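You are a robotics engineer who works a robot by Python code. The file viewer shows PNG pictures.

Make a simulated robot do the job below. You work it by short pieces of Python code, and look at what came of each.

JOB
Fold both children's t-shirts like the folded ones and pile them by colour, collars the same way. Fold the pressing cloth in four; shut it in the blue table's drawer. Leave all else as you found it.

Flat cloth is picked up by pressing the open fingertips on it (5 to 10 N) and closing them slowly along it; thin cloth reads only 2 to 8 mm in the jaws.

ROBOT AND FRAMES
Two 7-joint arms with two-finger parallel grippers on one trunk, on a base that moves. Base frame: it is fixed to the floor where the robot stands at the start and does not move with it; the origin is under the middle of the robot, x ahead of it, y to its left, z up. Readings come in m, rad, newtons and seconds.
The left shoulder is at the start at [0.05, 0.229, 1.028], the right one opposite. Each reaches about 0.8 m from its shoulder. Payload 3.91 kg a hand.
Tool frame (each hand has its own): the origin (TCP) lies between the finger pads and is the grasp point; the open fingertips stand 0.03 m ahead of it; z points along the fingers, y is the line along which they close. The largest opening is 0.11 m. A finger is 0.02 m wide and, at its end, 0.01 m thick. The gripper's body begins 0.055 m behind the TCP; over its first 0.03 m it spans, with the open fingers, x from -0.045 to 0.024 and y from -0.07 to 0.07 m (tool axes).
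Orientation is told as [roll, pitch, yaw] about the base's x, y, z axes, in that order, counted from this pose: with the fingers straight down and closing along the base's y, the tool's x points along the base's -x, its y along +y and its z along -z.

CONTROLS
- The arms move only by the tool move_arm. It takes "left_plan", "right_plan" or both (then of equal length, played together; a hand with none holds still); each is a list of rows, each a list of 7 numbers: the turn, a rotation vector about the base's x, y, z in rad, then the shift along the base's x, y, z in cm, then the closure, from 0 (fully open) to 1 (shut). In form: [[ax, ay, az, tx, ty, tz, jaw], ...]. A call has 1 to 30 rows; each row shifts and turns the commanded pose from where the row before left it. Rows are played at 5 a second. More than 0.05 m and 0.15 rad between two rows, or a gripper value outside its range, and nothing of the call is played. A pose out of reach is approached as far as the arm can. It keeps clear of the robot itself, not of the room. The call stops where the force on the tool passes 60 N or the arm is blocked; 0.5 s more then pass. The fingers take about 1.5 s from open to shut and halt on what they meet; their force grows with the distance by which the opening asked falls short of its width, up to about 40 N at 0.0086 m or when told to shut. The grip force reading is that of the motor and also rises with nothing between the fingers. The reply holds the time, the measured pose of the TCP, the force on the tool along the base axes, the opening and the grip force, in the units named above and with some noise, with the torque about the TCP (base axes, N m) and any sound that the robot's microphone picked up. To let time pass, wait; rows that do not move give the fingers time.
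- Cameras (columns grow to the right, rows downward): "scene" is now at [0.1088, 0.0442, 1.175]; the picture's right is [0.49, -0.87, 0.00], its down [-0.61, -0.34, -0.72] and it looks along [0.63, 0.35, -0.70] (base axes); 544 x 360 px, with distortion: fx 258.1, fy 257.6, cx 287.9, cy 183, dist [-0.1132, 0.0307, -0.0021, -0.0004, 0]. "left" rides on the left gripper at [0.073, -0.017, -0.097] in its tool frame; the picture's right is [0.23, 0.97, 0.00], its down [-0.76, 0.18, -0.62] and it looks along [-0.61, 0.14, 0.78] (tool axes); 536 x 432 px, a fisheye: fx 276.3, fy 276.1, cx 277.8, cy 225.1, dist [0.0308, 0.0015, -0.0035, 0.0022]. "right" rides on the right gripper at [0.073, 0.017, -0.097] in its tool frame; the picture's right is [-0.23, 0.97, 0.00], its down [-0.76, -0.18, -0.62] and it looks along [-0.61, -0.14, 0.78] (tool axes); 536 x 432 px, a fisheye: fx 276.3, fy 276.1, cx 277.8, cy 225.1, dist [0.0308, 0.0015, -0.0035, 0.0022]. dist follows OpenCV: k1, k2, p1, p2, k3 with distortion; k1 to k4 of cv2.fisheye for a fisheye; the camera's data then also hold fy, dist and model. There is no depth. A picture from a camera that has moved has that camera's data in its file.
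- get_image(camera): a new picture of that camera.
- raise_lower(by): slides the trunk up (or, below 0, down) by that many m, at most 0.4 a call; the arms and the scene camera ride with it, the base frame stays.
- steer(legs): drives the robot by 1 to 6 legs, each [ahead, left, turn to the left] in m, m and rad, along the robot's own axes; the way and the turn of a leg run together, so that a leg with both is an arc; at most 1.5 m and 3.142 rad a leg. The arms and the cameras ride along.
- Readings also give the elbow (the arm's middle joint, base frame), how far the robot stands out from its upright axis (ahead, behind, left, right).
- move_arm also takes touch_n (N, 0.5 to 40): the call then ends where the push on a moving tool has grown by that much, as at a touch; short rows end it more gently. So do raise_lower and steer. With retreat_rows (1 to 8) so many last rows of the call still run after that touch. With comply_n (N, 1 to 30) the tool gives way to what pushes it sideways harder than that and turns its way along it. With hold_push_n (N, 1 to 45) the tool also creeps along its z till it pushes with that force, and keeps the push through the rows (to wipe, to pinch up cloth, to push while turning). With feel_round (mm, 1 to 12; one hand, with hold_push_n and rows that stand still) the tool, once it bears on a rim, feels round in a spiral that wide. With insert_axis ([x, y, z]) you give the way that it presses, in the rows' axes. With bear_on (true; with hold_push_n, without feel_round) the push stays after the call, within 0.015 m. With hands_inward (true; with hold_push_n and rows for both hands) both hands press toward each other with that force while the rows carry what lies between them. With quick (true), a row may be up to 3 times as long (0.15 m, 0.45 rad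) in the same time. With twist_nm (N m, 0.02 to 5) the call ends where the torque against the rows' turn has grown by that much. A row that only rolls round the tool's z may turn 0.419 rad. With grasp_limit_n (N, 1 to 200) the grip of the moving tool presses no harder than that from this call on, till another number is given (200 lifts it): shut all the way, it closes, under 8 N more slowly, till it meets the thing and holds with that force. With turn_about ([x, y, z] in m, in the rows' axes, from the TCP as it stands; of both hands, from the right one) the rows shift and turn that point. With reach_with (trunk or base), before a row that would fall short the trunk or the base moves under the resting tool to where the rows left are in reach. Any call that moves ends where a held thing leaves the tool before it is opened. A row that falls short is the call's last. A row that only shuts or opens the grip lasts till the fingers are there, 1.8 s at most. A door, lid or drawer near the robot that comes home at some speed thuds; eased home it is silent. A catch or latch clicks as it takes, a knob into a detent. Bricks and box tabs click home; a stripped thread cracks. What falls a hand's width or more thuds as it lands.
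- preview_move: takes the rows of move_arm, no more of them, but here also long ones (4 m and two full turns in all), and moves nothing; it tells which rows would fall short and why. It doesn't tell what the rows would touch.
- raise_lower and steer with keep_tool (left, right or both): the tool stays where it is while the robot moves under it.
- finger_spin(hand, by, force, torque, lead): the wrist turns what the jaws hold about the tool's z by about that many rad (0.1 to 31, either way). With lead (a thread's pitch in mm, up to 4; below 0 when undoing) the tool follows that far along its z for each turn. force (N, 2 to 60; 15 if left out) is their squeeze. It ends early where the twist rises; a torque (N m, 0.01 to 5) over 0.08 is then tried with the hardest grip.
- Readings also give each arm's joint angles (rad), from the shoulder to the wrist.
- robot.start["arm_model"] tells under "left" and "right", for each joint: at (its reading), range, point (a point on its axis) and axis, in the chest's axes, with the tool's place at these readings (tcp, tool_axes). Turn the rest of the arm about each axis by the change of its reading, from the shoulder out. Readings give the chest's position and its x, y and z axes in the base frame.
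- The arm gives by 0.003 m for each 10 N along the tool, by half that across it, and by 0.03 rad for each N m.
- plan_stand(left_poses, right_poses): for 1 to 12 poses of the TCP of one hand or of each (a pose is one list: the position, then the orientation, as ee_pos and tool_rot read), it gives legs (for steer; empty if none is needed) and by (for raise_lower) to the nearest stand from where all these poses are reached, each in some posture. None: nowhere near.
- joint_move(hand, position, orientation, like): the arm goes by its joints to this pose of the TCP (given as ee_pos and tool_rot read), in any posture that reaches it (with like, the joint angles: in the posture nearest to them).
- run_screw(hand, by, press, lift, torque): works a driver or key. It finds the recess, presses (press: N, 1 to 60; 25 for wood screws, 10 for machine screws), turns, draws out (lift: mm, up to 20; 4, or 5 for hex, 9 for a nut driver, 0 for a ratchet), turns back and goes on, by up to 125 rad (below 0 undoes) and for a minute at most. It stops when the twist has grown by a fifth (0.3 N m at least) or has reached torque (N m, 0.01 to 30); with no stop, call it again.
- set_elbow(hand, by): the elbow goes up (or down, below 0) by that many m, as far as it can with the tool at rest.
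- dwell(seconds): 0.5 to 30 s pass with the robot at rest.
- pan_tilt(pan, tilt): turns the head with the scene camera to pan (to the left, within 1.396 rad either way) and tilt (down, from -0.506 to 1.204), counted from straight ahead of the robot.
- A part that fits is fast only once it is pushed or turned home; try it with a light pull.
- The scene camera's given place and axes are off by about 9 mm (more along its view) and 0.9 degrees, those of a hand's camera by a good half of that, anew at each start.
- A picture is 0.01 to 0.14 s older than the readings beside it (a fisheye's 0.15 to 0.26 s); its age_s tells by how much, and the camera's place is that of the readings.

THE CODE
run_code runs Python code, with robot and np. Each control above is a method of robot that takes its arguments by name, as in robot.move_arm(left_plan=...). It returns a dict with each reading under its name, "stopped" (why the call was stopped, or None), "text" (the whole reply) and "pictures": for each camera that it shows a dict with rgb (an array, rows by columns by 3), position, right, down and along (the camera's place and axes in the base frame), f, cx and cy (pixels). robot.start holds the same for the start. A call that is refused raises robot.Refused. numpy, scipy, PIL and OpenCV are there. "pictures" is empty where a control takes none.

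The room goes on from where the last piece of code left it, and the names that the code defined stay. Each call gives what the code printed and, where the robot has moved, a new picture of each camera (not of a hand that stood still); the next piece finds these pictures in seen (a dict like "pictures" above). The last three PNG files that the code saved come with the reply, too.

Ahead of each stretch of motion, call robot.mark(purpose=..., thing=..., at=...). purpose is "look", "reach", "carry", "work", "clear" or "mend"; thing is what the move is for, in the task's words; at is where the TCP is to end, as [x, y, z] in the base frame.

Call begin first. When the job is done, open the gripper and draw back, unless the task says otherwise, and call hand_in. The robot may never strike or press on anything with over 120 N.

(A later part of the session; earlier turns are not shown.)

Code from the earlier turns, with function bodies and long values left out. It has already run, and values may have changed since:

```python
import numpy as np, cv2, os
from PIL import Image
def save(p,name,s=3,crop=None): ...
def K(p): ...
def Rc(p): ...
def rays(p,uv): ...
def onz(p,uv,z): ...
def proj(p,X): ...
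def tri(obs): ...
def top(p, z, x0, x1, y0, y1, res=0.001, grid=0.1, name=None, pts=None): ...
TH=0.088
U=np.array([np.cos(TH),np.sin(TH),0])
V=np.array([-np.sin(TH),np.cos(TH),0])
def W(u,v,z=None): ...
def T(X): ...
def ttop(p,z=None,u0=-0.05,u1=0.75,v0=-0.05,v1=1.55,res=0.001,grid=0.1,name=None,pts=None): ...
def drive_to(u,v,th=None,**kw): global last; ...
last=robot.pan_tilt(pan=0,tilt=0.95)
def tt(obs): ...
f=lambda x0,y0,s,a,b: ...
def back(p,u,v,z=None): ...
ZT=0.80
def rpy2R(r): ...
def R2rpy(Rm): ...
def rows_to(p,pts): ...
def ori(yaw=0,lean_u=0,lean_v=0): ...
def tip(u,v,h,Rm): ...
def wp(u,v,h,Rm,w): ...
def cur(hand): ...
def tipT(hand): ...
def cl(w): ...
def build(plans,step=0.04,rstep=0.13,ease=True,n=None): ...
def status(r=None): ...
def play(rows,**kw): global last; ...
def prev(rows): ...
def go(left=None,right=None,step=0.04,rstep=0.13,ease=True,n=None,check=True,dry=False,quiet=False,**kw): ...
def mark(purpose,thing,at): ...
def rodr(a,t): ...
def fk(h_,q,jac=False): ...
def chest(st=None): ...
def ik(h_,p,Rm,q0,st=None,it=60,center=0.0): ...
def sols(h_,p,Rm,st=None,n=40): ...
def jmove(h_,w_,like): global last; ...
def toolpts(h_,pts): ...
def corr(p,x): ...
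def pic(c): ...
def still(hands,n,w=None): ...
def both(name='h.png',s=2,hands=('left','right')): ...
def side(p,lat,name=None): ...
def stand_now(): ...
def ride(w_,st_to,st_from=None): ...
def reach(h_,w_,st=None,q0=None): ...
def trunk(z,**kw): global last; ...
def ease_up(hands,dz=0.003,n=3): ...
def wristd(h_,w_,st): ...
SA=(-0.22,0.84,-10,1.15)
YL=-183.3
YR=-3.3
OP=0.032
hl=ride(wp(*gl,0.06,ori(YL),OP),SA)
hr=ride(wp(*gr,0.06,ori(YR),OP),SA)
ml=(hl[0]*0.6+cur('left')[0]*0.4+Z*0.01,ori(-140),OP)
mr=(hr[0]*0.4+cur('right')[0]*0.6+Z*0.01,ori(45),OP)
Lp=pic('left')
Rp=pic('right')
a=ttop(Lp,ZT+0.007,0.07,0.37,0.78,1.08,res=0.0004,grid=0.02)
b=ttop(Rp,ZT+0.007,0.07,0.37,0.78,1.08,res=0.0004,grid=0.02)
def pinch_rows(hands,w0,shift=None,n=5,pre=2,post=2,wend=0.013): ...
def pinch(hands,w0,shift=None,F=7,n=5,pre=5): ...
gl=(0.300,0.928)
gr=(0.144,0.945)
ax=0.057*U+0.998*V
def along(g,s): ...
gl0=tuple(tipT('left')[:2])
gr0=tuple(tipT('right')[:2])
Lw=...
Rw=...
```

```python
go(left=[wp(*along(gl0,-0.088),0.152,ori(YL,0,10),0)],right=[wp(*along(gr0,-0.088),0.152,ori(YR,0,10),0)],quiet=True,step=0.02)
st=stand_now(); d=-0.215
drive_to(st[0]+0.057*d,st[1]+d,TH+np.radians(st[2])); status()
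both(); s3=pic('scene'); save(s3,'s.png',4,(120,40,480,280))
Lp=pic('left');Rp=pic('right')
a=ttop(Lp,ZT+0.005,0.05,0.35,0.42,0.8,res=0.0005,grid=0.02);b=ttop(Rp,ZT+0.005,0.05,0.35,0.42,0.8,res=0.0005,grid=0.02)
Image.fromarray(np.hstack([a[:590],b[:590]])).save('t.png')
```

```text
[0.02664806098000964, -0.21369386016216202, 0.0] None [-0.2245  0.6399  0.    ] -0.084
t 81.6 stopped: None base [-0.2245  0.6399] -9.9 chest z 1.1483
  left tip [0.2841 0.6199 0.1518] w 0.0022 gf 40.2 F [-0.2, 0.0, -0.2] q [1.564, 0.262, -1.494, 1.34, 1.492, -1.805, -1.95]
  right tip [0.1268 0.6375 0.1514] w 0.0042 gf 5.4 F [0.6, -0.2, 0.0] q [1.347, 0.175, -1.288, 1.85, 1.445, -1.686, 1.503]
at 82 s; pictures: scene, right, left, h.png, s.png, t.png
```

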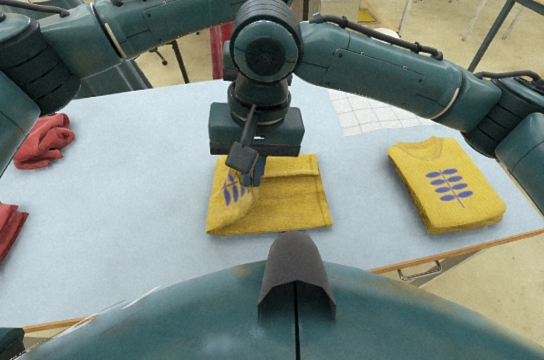

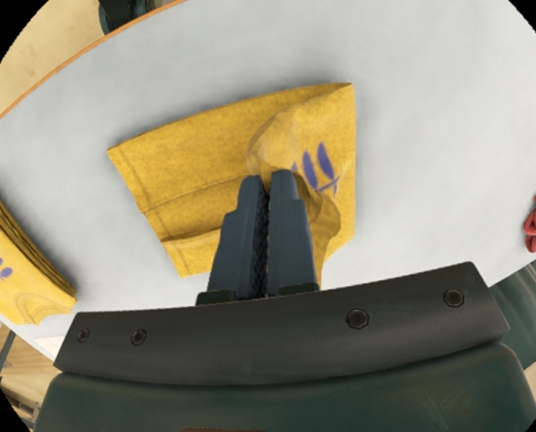

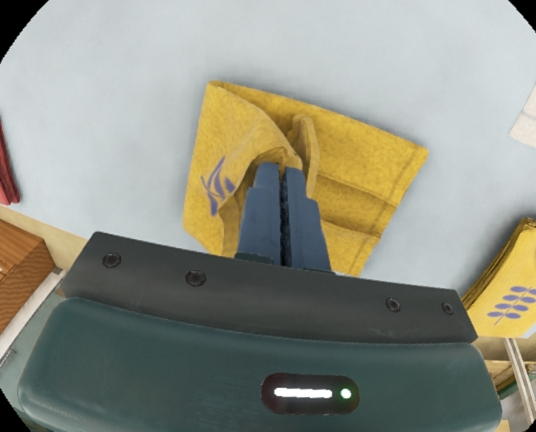

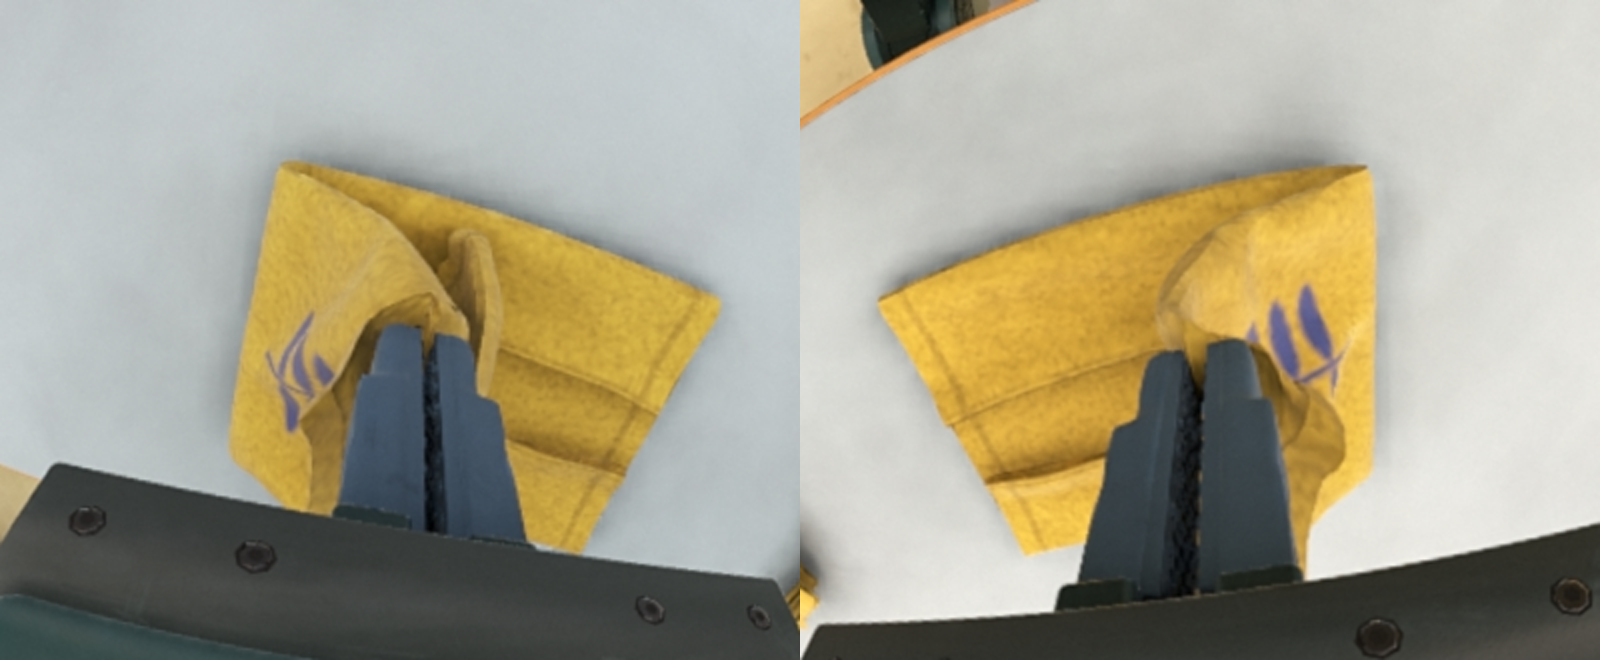

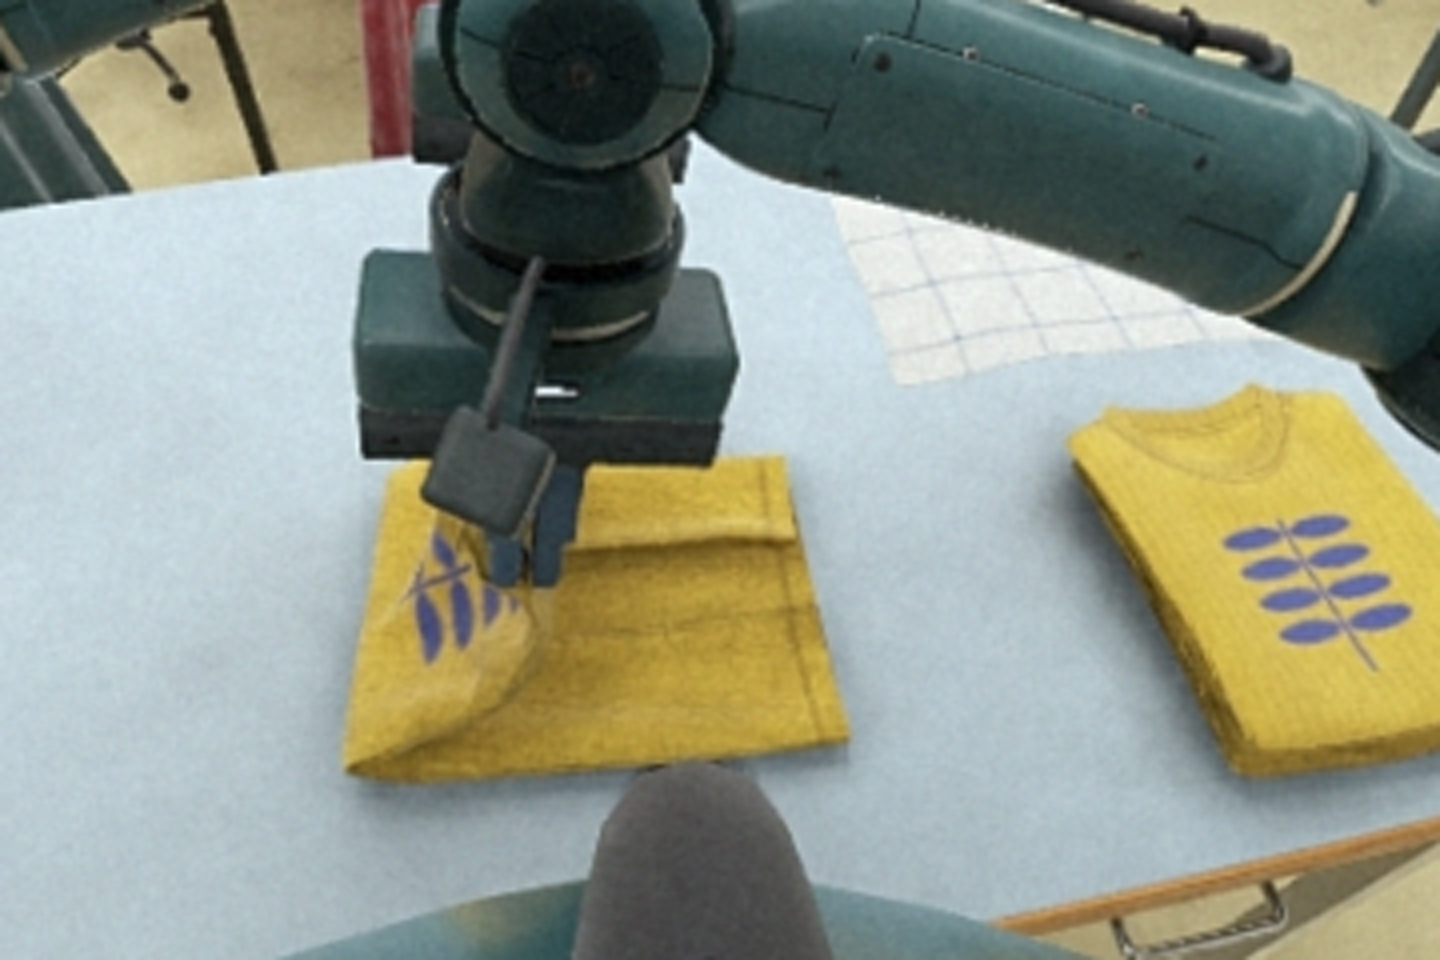

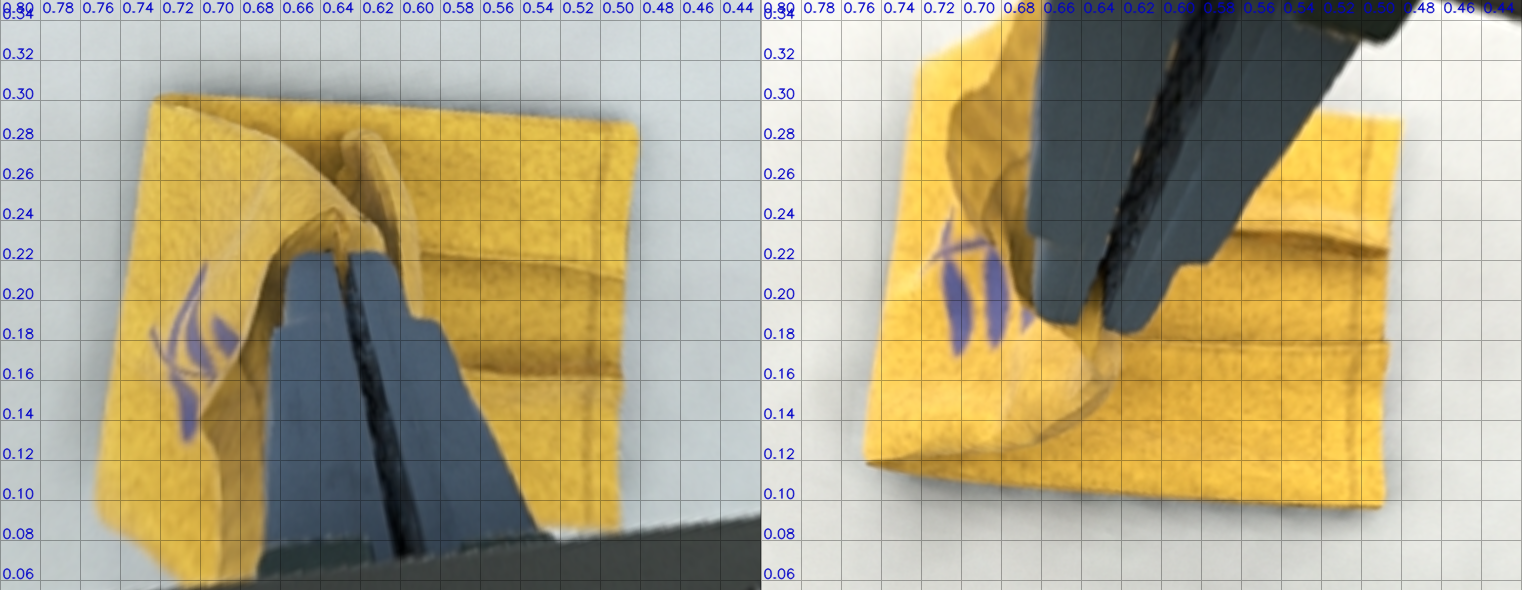

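```python
Lw=[wp(0.281,0.565,0.105,ori(YL,0,18),0),wp(0.278,0.519,0.029,ori(YL,0,26),0)]
Rw=[wp(0.122,0.578,0.105,ori(YR,0,20),0),wp(0.117,0.530,0.029,ori(YR,0,30),0)]
go(left=Lw,right=Rw,step=0.022)
both(); s3=pic('scene'); save(s3,'s.png',4,(120,40,480,280))
Lp=pic('left');Rp=pic('right')
a=ttop(Lp,ZT+0.01,0.05,0.35,0.42,0.8,res=0.0005,grid=0.02);b=ttop(Rp,ZT+0.01,0.05,0.35,0.42,0.8,res=0.0005,grid=0.02)
Image.fromarray(np.hstack([a[:590],b[:590]])).save('t.png')
```

```text
PREVIEW left hand would fall short: row 9 (row 9: joint 2 at its end (1 is at the shoulder); short by 0.008 m and 0.017 rad; no clear posture reaches the last pose from here; it does with the base 0.0 m ahead and -0.1 to the left; it does with the tool turned by [-0.524, -0.017, 0.017] rad about the base axes; with reach_with the robot looks for a place from which the rows are in reach)
Traceback (most recent call last):
  File "code35", line 4, in <module>
    go(left=Lw,right=Rw,step=0.022)
    ~~^^^^^^^^^^^^^^^^^^^^^^^^^^^^^
  File "code10", line 82, in go
    print('PREVIEW',t); raise RuntimeError('would fall short')
                        ^^^^^^^^^^^^^^^^^^^^^^^^^^^^^^^^^^^^^^
RuntimeError: would fall short
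at 82 s; pictures: scene
```

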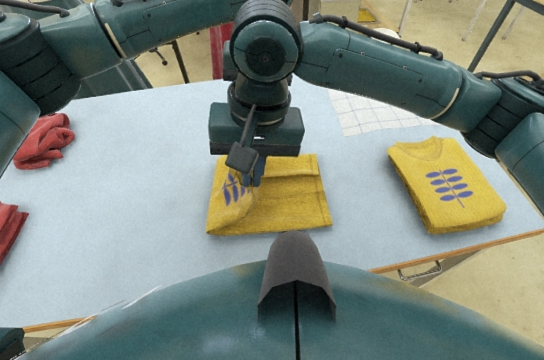

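```python
Lw=[wp(0.281,0.565,0.105,ori(YL,0,14),0),wp(0.278,0.519,0.029,ori(YL,0,16),0)]
Rw=[wp(0.122,0.578,0.105,ori(YR,0,18),0),wp(0.117,0.530,0.029,ori(YR,0,25),0)]
go(left=Lw,right=Rw,step=0.022)
both(); s3=pic('scene'); save(s3,'s.png',4,(120,40,480,280))
Lp=pic('left');Rp=pic('right')
a=ttop(Lp,ZT+0.01,0.05,0.35,0.42,0.8,res=0.0005,grid=0.02);b=ttop(Rp,ZT+0.01,0.05,0.35,0.42,0.8,res=0.0005,grid=0.02)
Image.fromarray(np.hstack([a[:590],b[:590]])).save('t.png')
```

```text
t 84.5 stopped: None base [-0.2246  0.6395] -9.9 chest z 1.1484
  left tip [0.2774 0.5189 0.0291] w 0.0022 gf 39.9 F [0.0, -0.1, 0.5] q [1.372, -0.211, -1.625, 0.735, 1.333, -1.672, -2.061]
  right tip [0.117  0.5295 0.03  ] w 0.0041 gf 5.1 F [1.0, 0.1, 0.4] q [0.962, 0.691, -1.271, 2.023, 1.321, -1.292, 1.101]
  * left joints allow a turn about the tool's z of [0.873, -5.061]
  * right joints allow a turn about the tool's z of [1.92, -4.014]
at 85 s; pictures: scene, right, left, h.png, s.png, t.png
```

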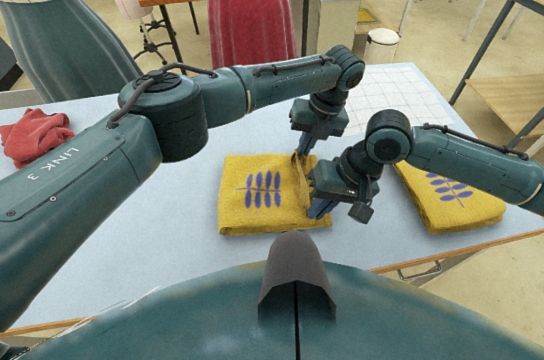

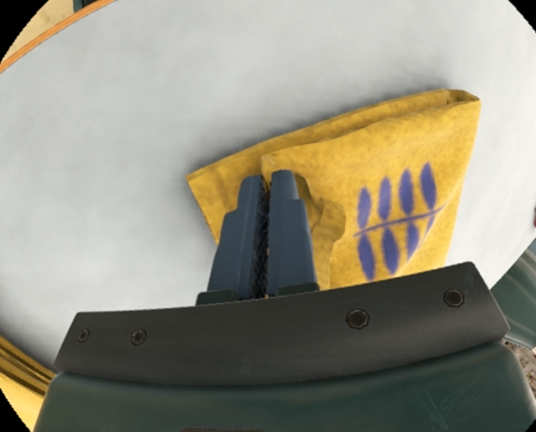

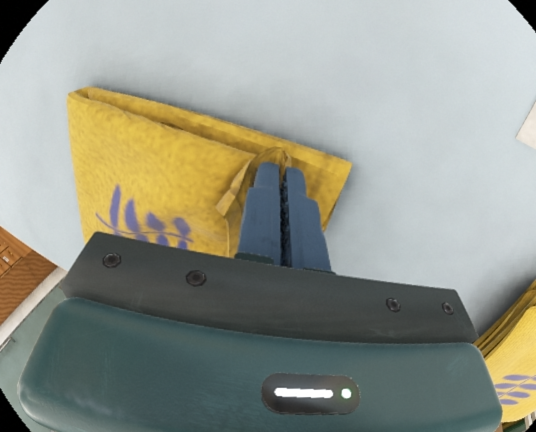

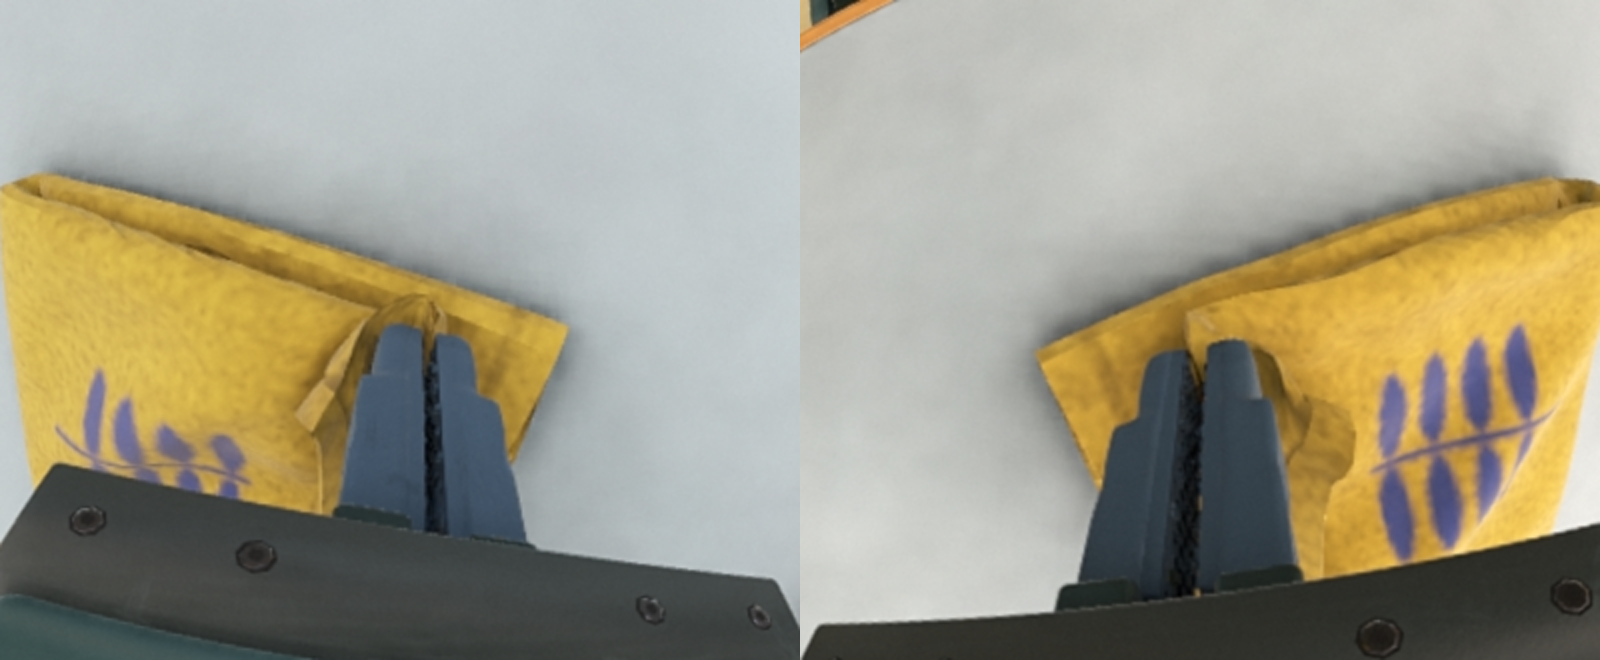

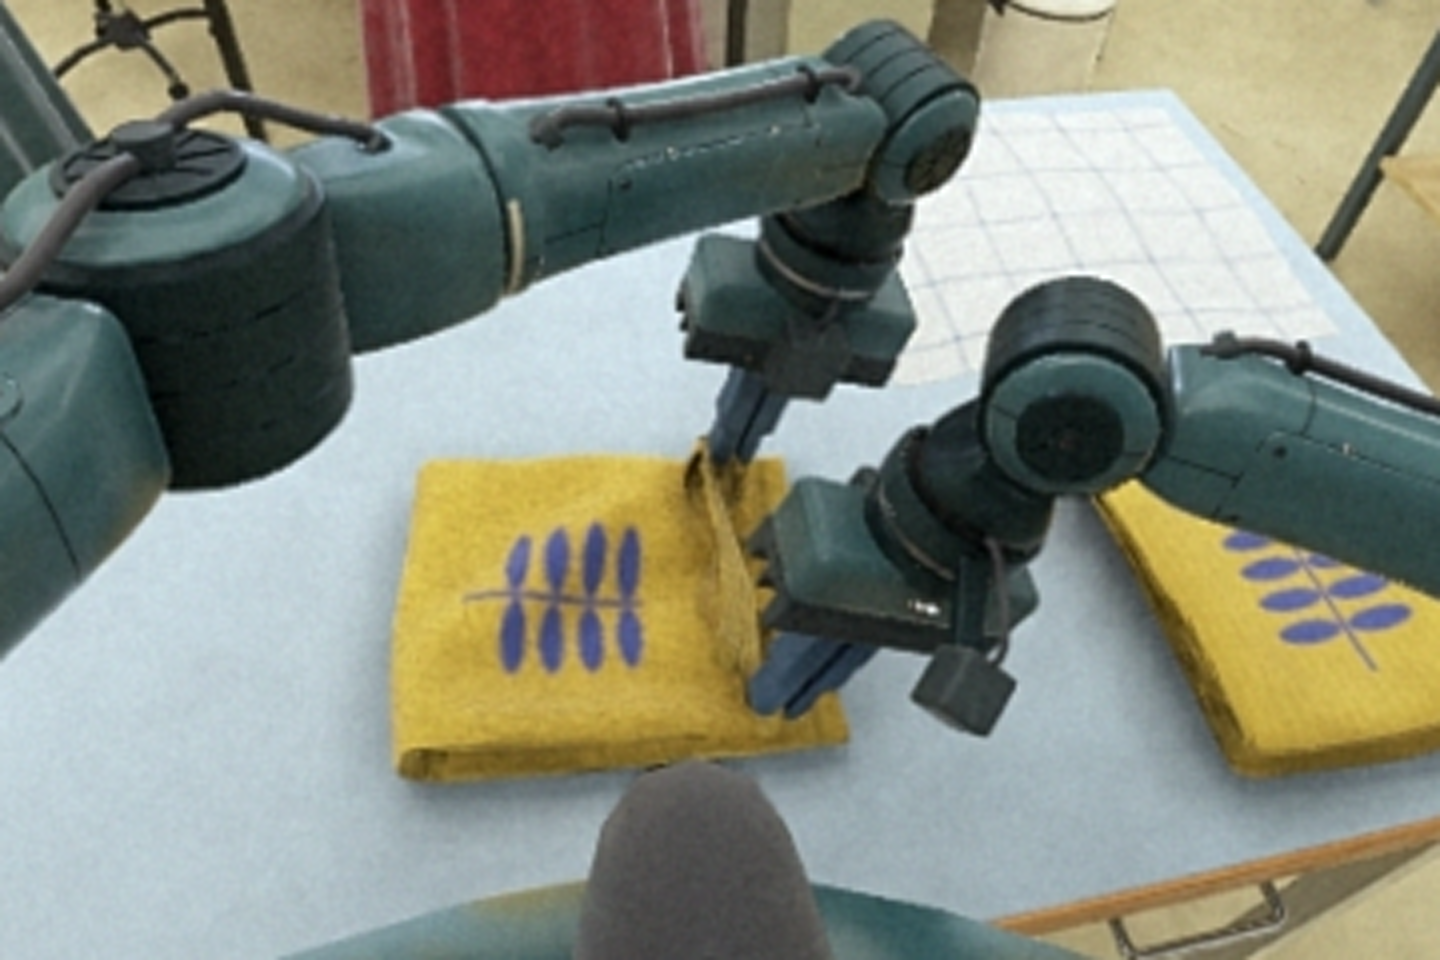

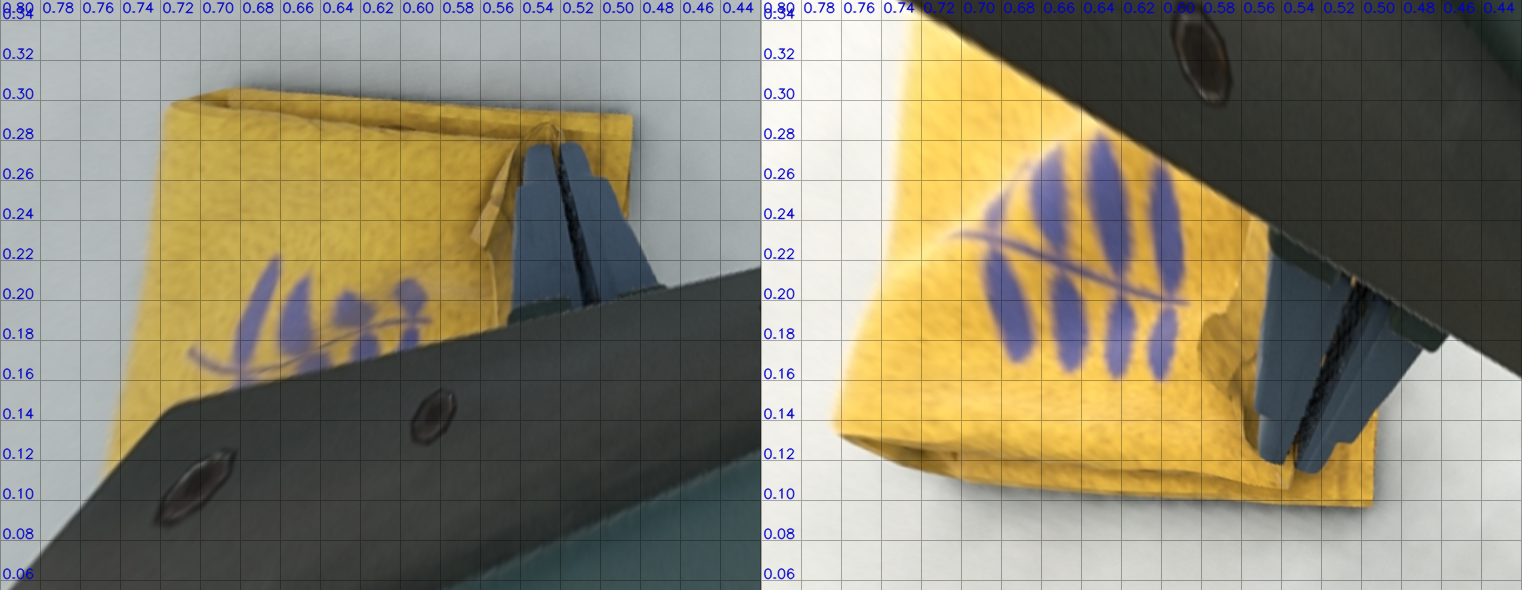

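```python
Lw=[wp(0.278,0.523,0.033,ori(YL,0,5),0.06),wp(0.272,0.52,0.025,ori(YL,0,-3),0.06),wp(0.266,0.48,0.025,ori(YL,0,-8),0.05),wp(0.264,0.452,0.023,ori(YL,0,-10),0.045),wp(0.266,0.455,0.06,ori(YL,0,-6),0.045)]
Rw=[wp(0.117,0.534,0.034,ori(YR,0,10),0.06),wp(0.120,0.53,0.025,ori(YR,0,-3),0.06),wp(0.120,0.49,0.025,ori(YR,0,-8),0.05),wp(0.119,0.462,0.023,ori(YR,0,-10),0.045),wp(0.118,0.465,0.06,ori(YR,0,-6),0.045)]
mark('clear','yellow t-shirt',Lw[-1][0])
go(left=Lw,right=Rw,step=0.02)
def look(z=0.012,u0=0.03,u1=0.33,v0=0.40,v1=0.8,res=0.0005,crop=(120,40,480,280)):
    global Lp,Rp,s3
    s3=pic('scene'); save(s3,'s.png',4,crop)
    Lp=pic('left');Rp=pic('right')
    a=ttop(Lp,ZT+z,u0,u1,v0,v1,res=res,grid=0.02);b=ttop(Rp,ZT+z,u0,u1,v0,v1,res=res,grid=0.02)
    Image.fromarray(np.hstack([a,b])).save('t.png')
both();look()
```

```text
t 87.6 stopped: None base [-0.2246  0.6395] -9.9 chest z 1.1486
  left tip [0.2669 0.4543 0.06  ] w 0.0462 gf 0.2 F [-0.2, -0.4, -0.1] q [1.368, -0.089, -1.471, 0.976, 1.375, -1.457, -1.97]
  right tip [0.1181 0.4653 0.0604] w 0.0462 gf 0.1 F [-0.1, -0.4, 0.0] q [1.211, 0.571, -1.412, 2.035, 1.253, -1.759, 1.306]
  * left joints allow a turn about the tool's z of [1.047, -5.061]
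  * right joints allow a turn about the tool's z of [1.745, -4.363]
at 89 s; pictures: scene, right, left, h.png, s.png, t.png
```

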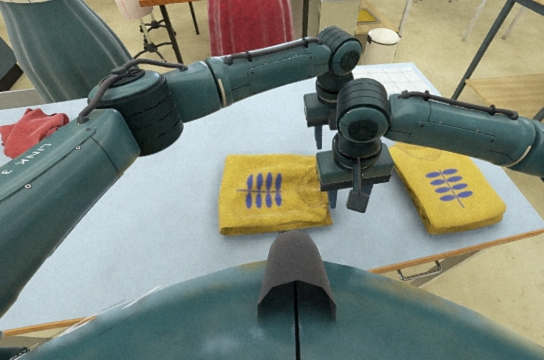

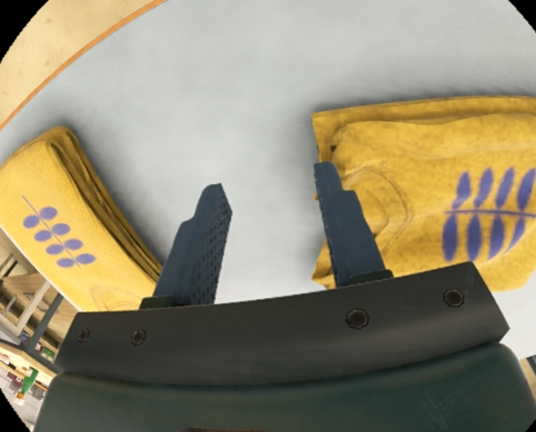

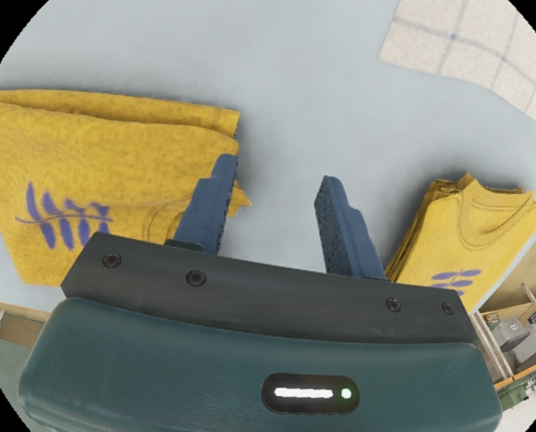

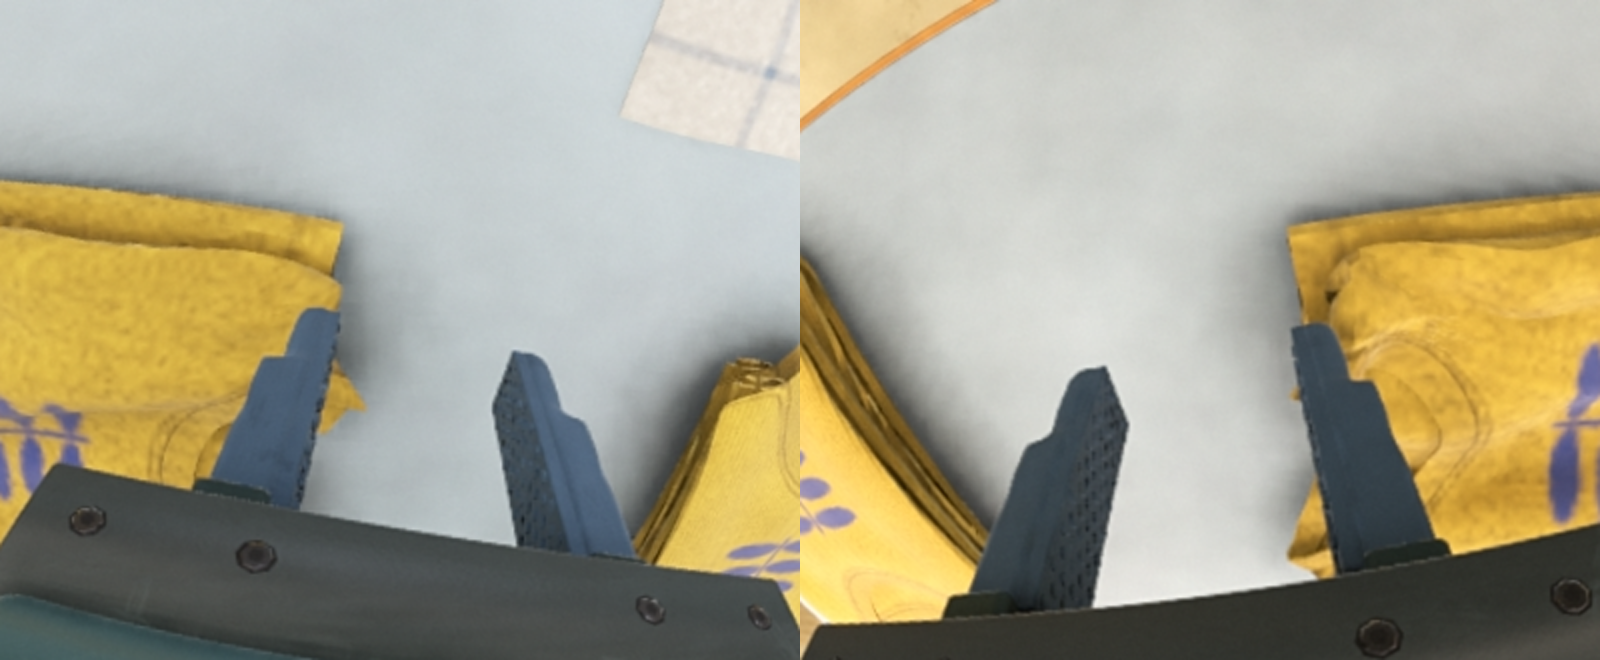

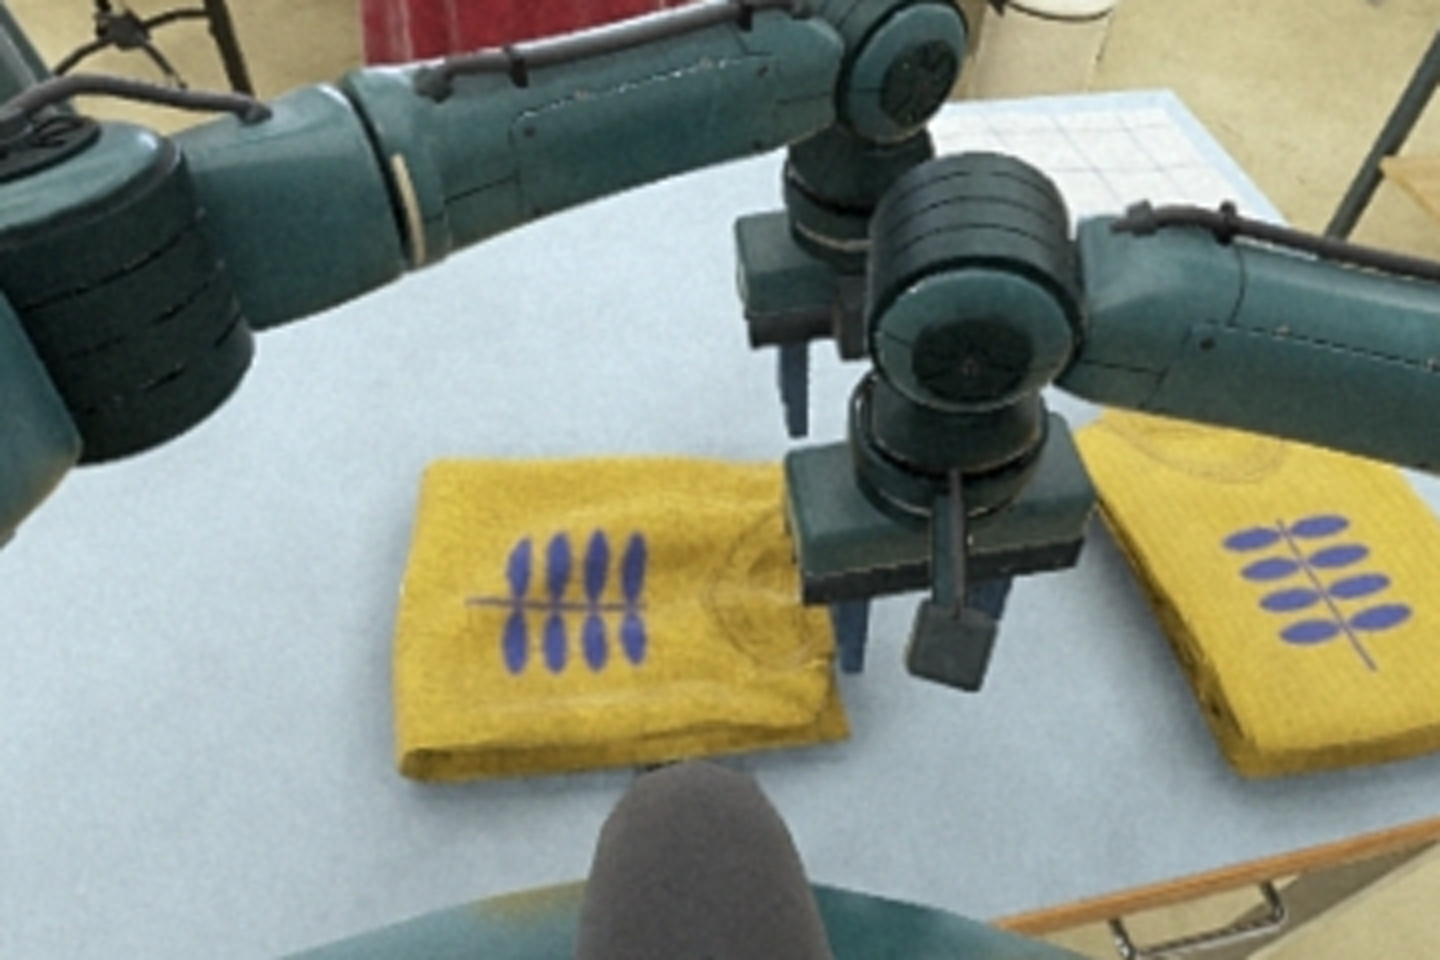

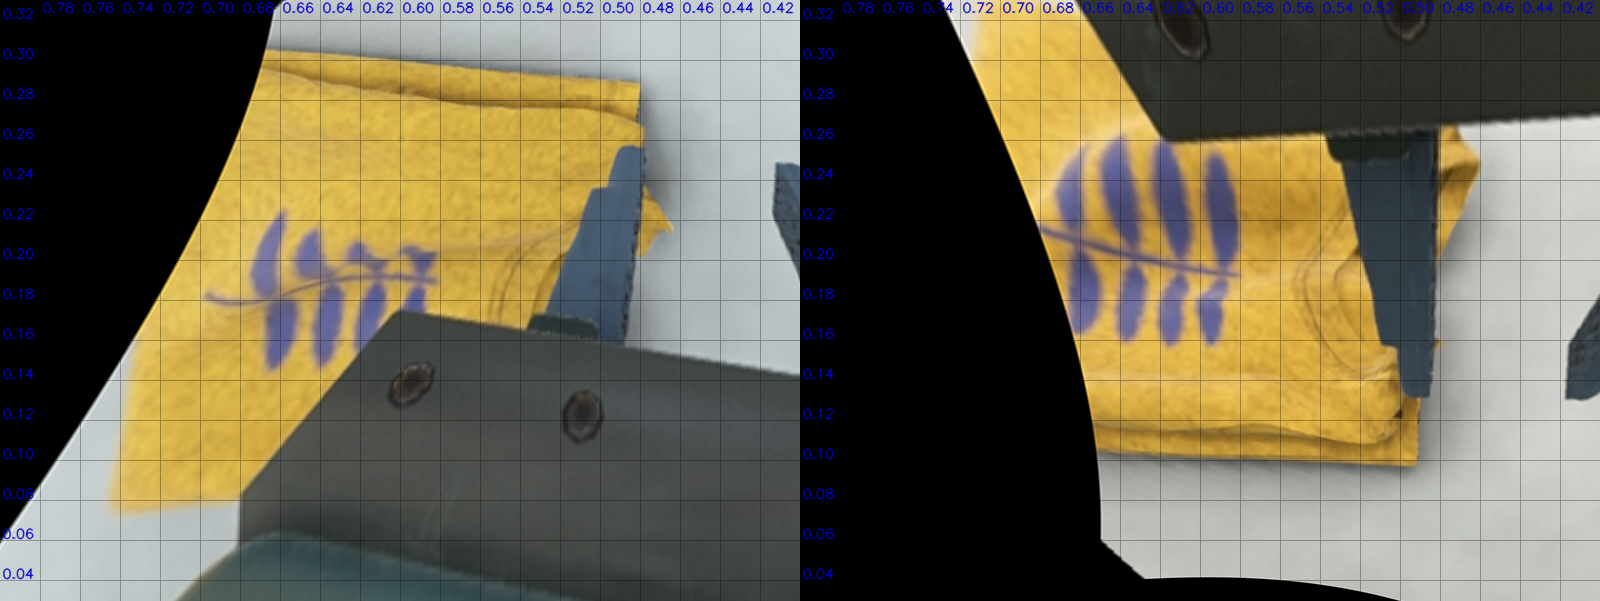

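```python
OP=0.058
gl=(0.266,0.496+OP/2);gr=(0.126,0.516+OP/2)
mark('reach','folded yellow t-shirt',tip(*gl,0.01,ori(YL)))
go(left=[wp(gl[0],gl[1]-0.02,0.058,ori(YL),OP),wp(*gl,0.022,ori(YL),OP)],right=[wp(gr[0],gr[1]-0.02,0.058,ori(YR),OP),wp(*gr,0.022,ori(YR),OP)],quiet=True)
mark('work','pinch the folded yellow t-shirt',tip(*gl,0.01,ori(YL)))
r=play(still(['left','right'],6),hold_push_n=9); status()
pinch(['left','right'],OP,{'left':0.023*ax,'right':0.023*ax},F=9,n=9,pre=1)
both()
```

```text
t 92.4 stopped: None base [-0.2246  0.6395] -9.9 chest z 1.1475
  left tip [0.2658 0.5244 0.0106] w 0.0562 gf 0.5 F [0.0, 0.5, 8.0] q [1.316, 0.066, -1.567, 1.143, 1.337, -1.459, -1.934]
  right tip [0.1263 0.5453 0.0103] w 0.0562 gf 0.6 F [0.3, -0.2, 7.3] q [1.127, 0.377, -1.478, 1.881, 1.154, -1.621, 1.36]
  * left_mean force [0.09, 0.06, 4.58]
  * right_mean force [-0.14, -0.58, 4.57]
  * left joints allow a turn about the tool's z of [1.047, -5.411]
  * right joints allow a turn about the tool's z of [1.92, -4.363]
t 95.2 stopped: None base [-0.2246  0.6395] -9.9 chest z 1.1475
  left tip [0.2662 0.5456 0.0109] w 0.007 gf 16.4 F [-0.5, -2.6, 9.5] q [1.311, 0.145, -1.562, 1.234, 1.33, -1.456, -1.927]
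  right tip [0.1274 0.567  0.0125] w 0.0089 gf 39.7 F [0.4, -2.9, 9.4] q [1.131, 0.302, -1.48, 1.841, 1.148, -1.642, 1.386]
  * left joints allow a turn about the tool's z of [1.047, -5.411]
  * right joints allow a turn about the tool's z of [1.92, -4.363]
at 96 s; pictures: scene, right, left, h.png
```

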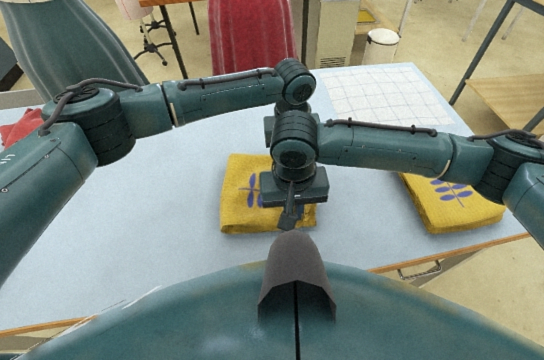

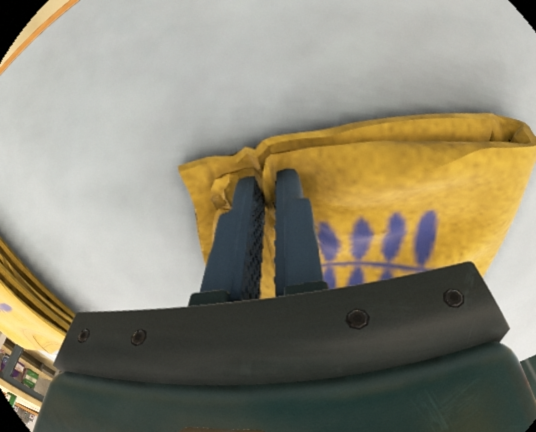

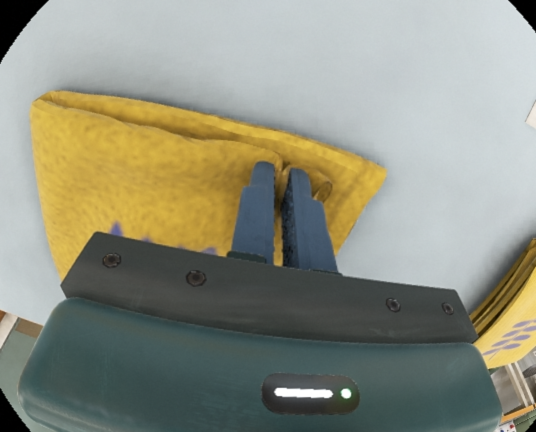

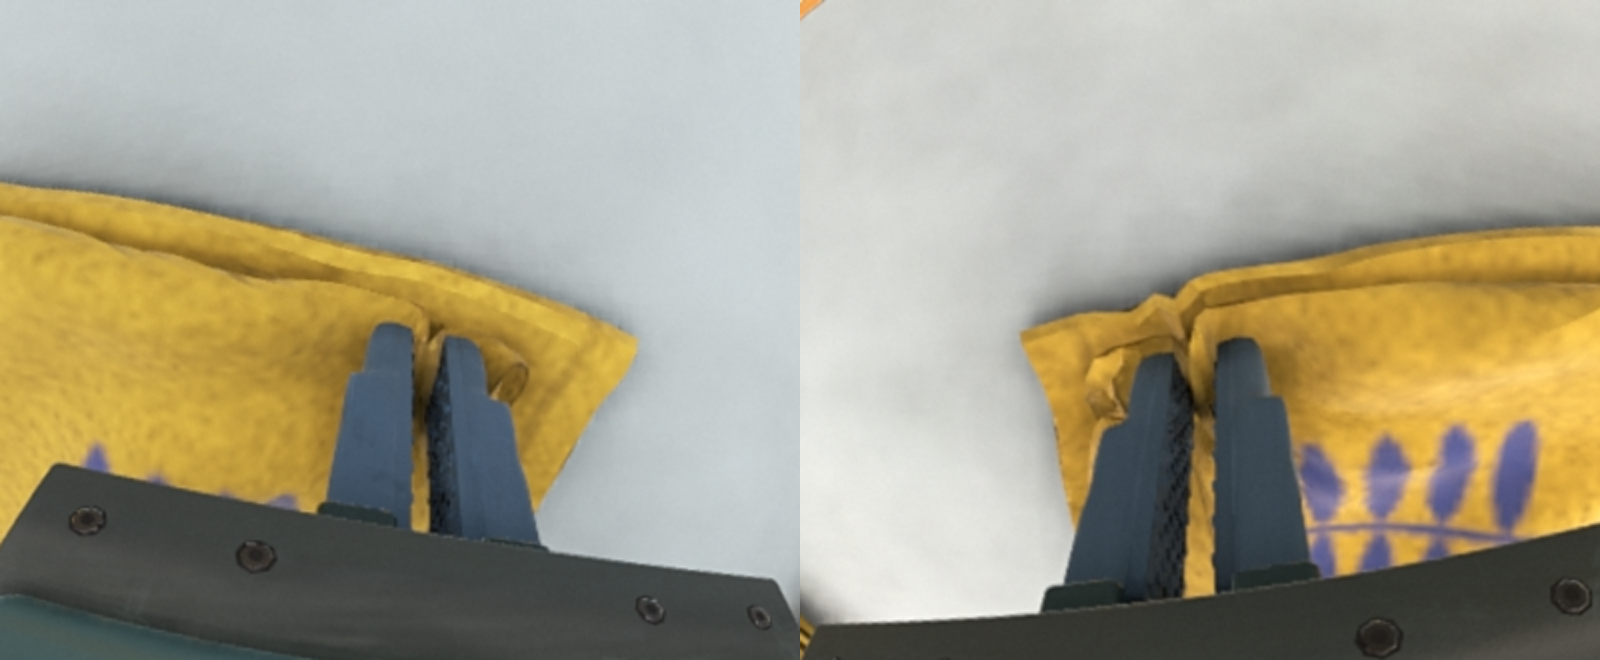

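```python
mark('mend','smooth the pinch out of the yellow t-shirt',tip(*gl,0.01,ori(YL)))
n=8; rows={}
for h_ in('left','right'):
    w0=last[h_+'_grip_width']; ws=np.linspace(w0,0.062,n+1)[1:]
    rows[h_+'_plan']=[[0,0,0,*map(float,-(0.062-w0)/2/n*100*ax),cl(w_)] for w_ in ws]
play(rows,hold_push_n=6); status()
both();look()
```

```text
t 97.6 stopped: None base [-0.2246  0.6396] -9.9 chest z 1.1475
  left tip [0.2649 0.5215 0.0108] w 0.0622 gf 0.2 F [0.4, 1.2, 5.0] q [1.311, 0.056, -1.559, 1.138, 1.326, -1.464, -1.932]
  right tip [0.1257 0.5431 0.0104] w 0.0618 gf 0.1 F [-0.4, 0.9, 4.4] q [1.121, 0.387, -1.47, 1.89, 1.152, -1.621, 1.349]
  * left joints allow a turn about the tool's z of [1.047, -5.411]
  * right joints allow a turn about the tool's z of [1.92, -4.363]
at 98 s; pictures: scene, right, left, h.png, s.png, t.png
```

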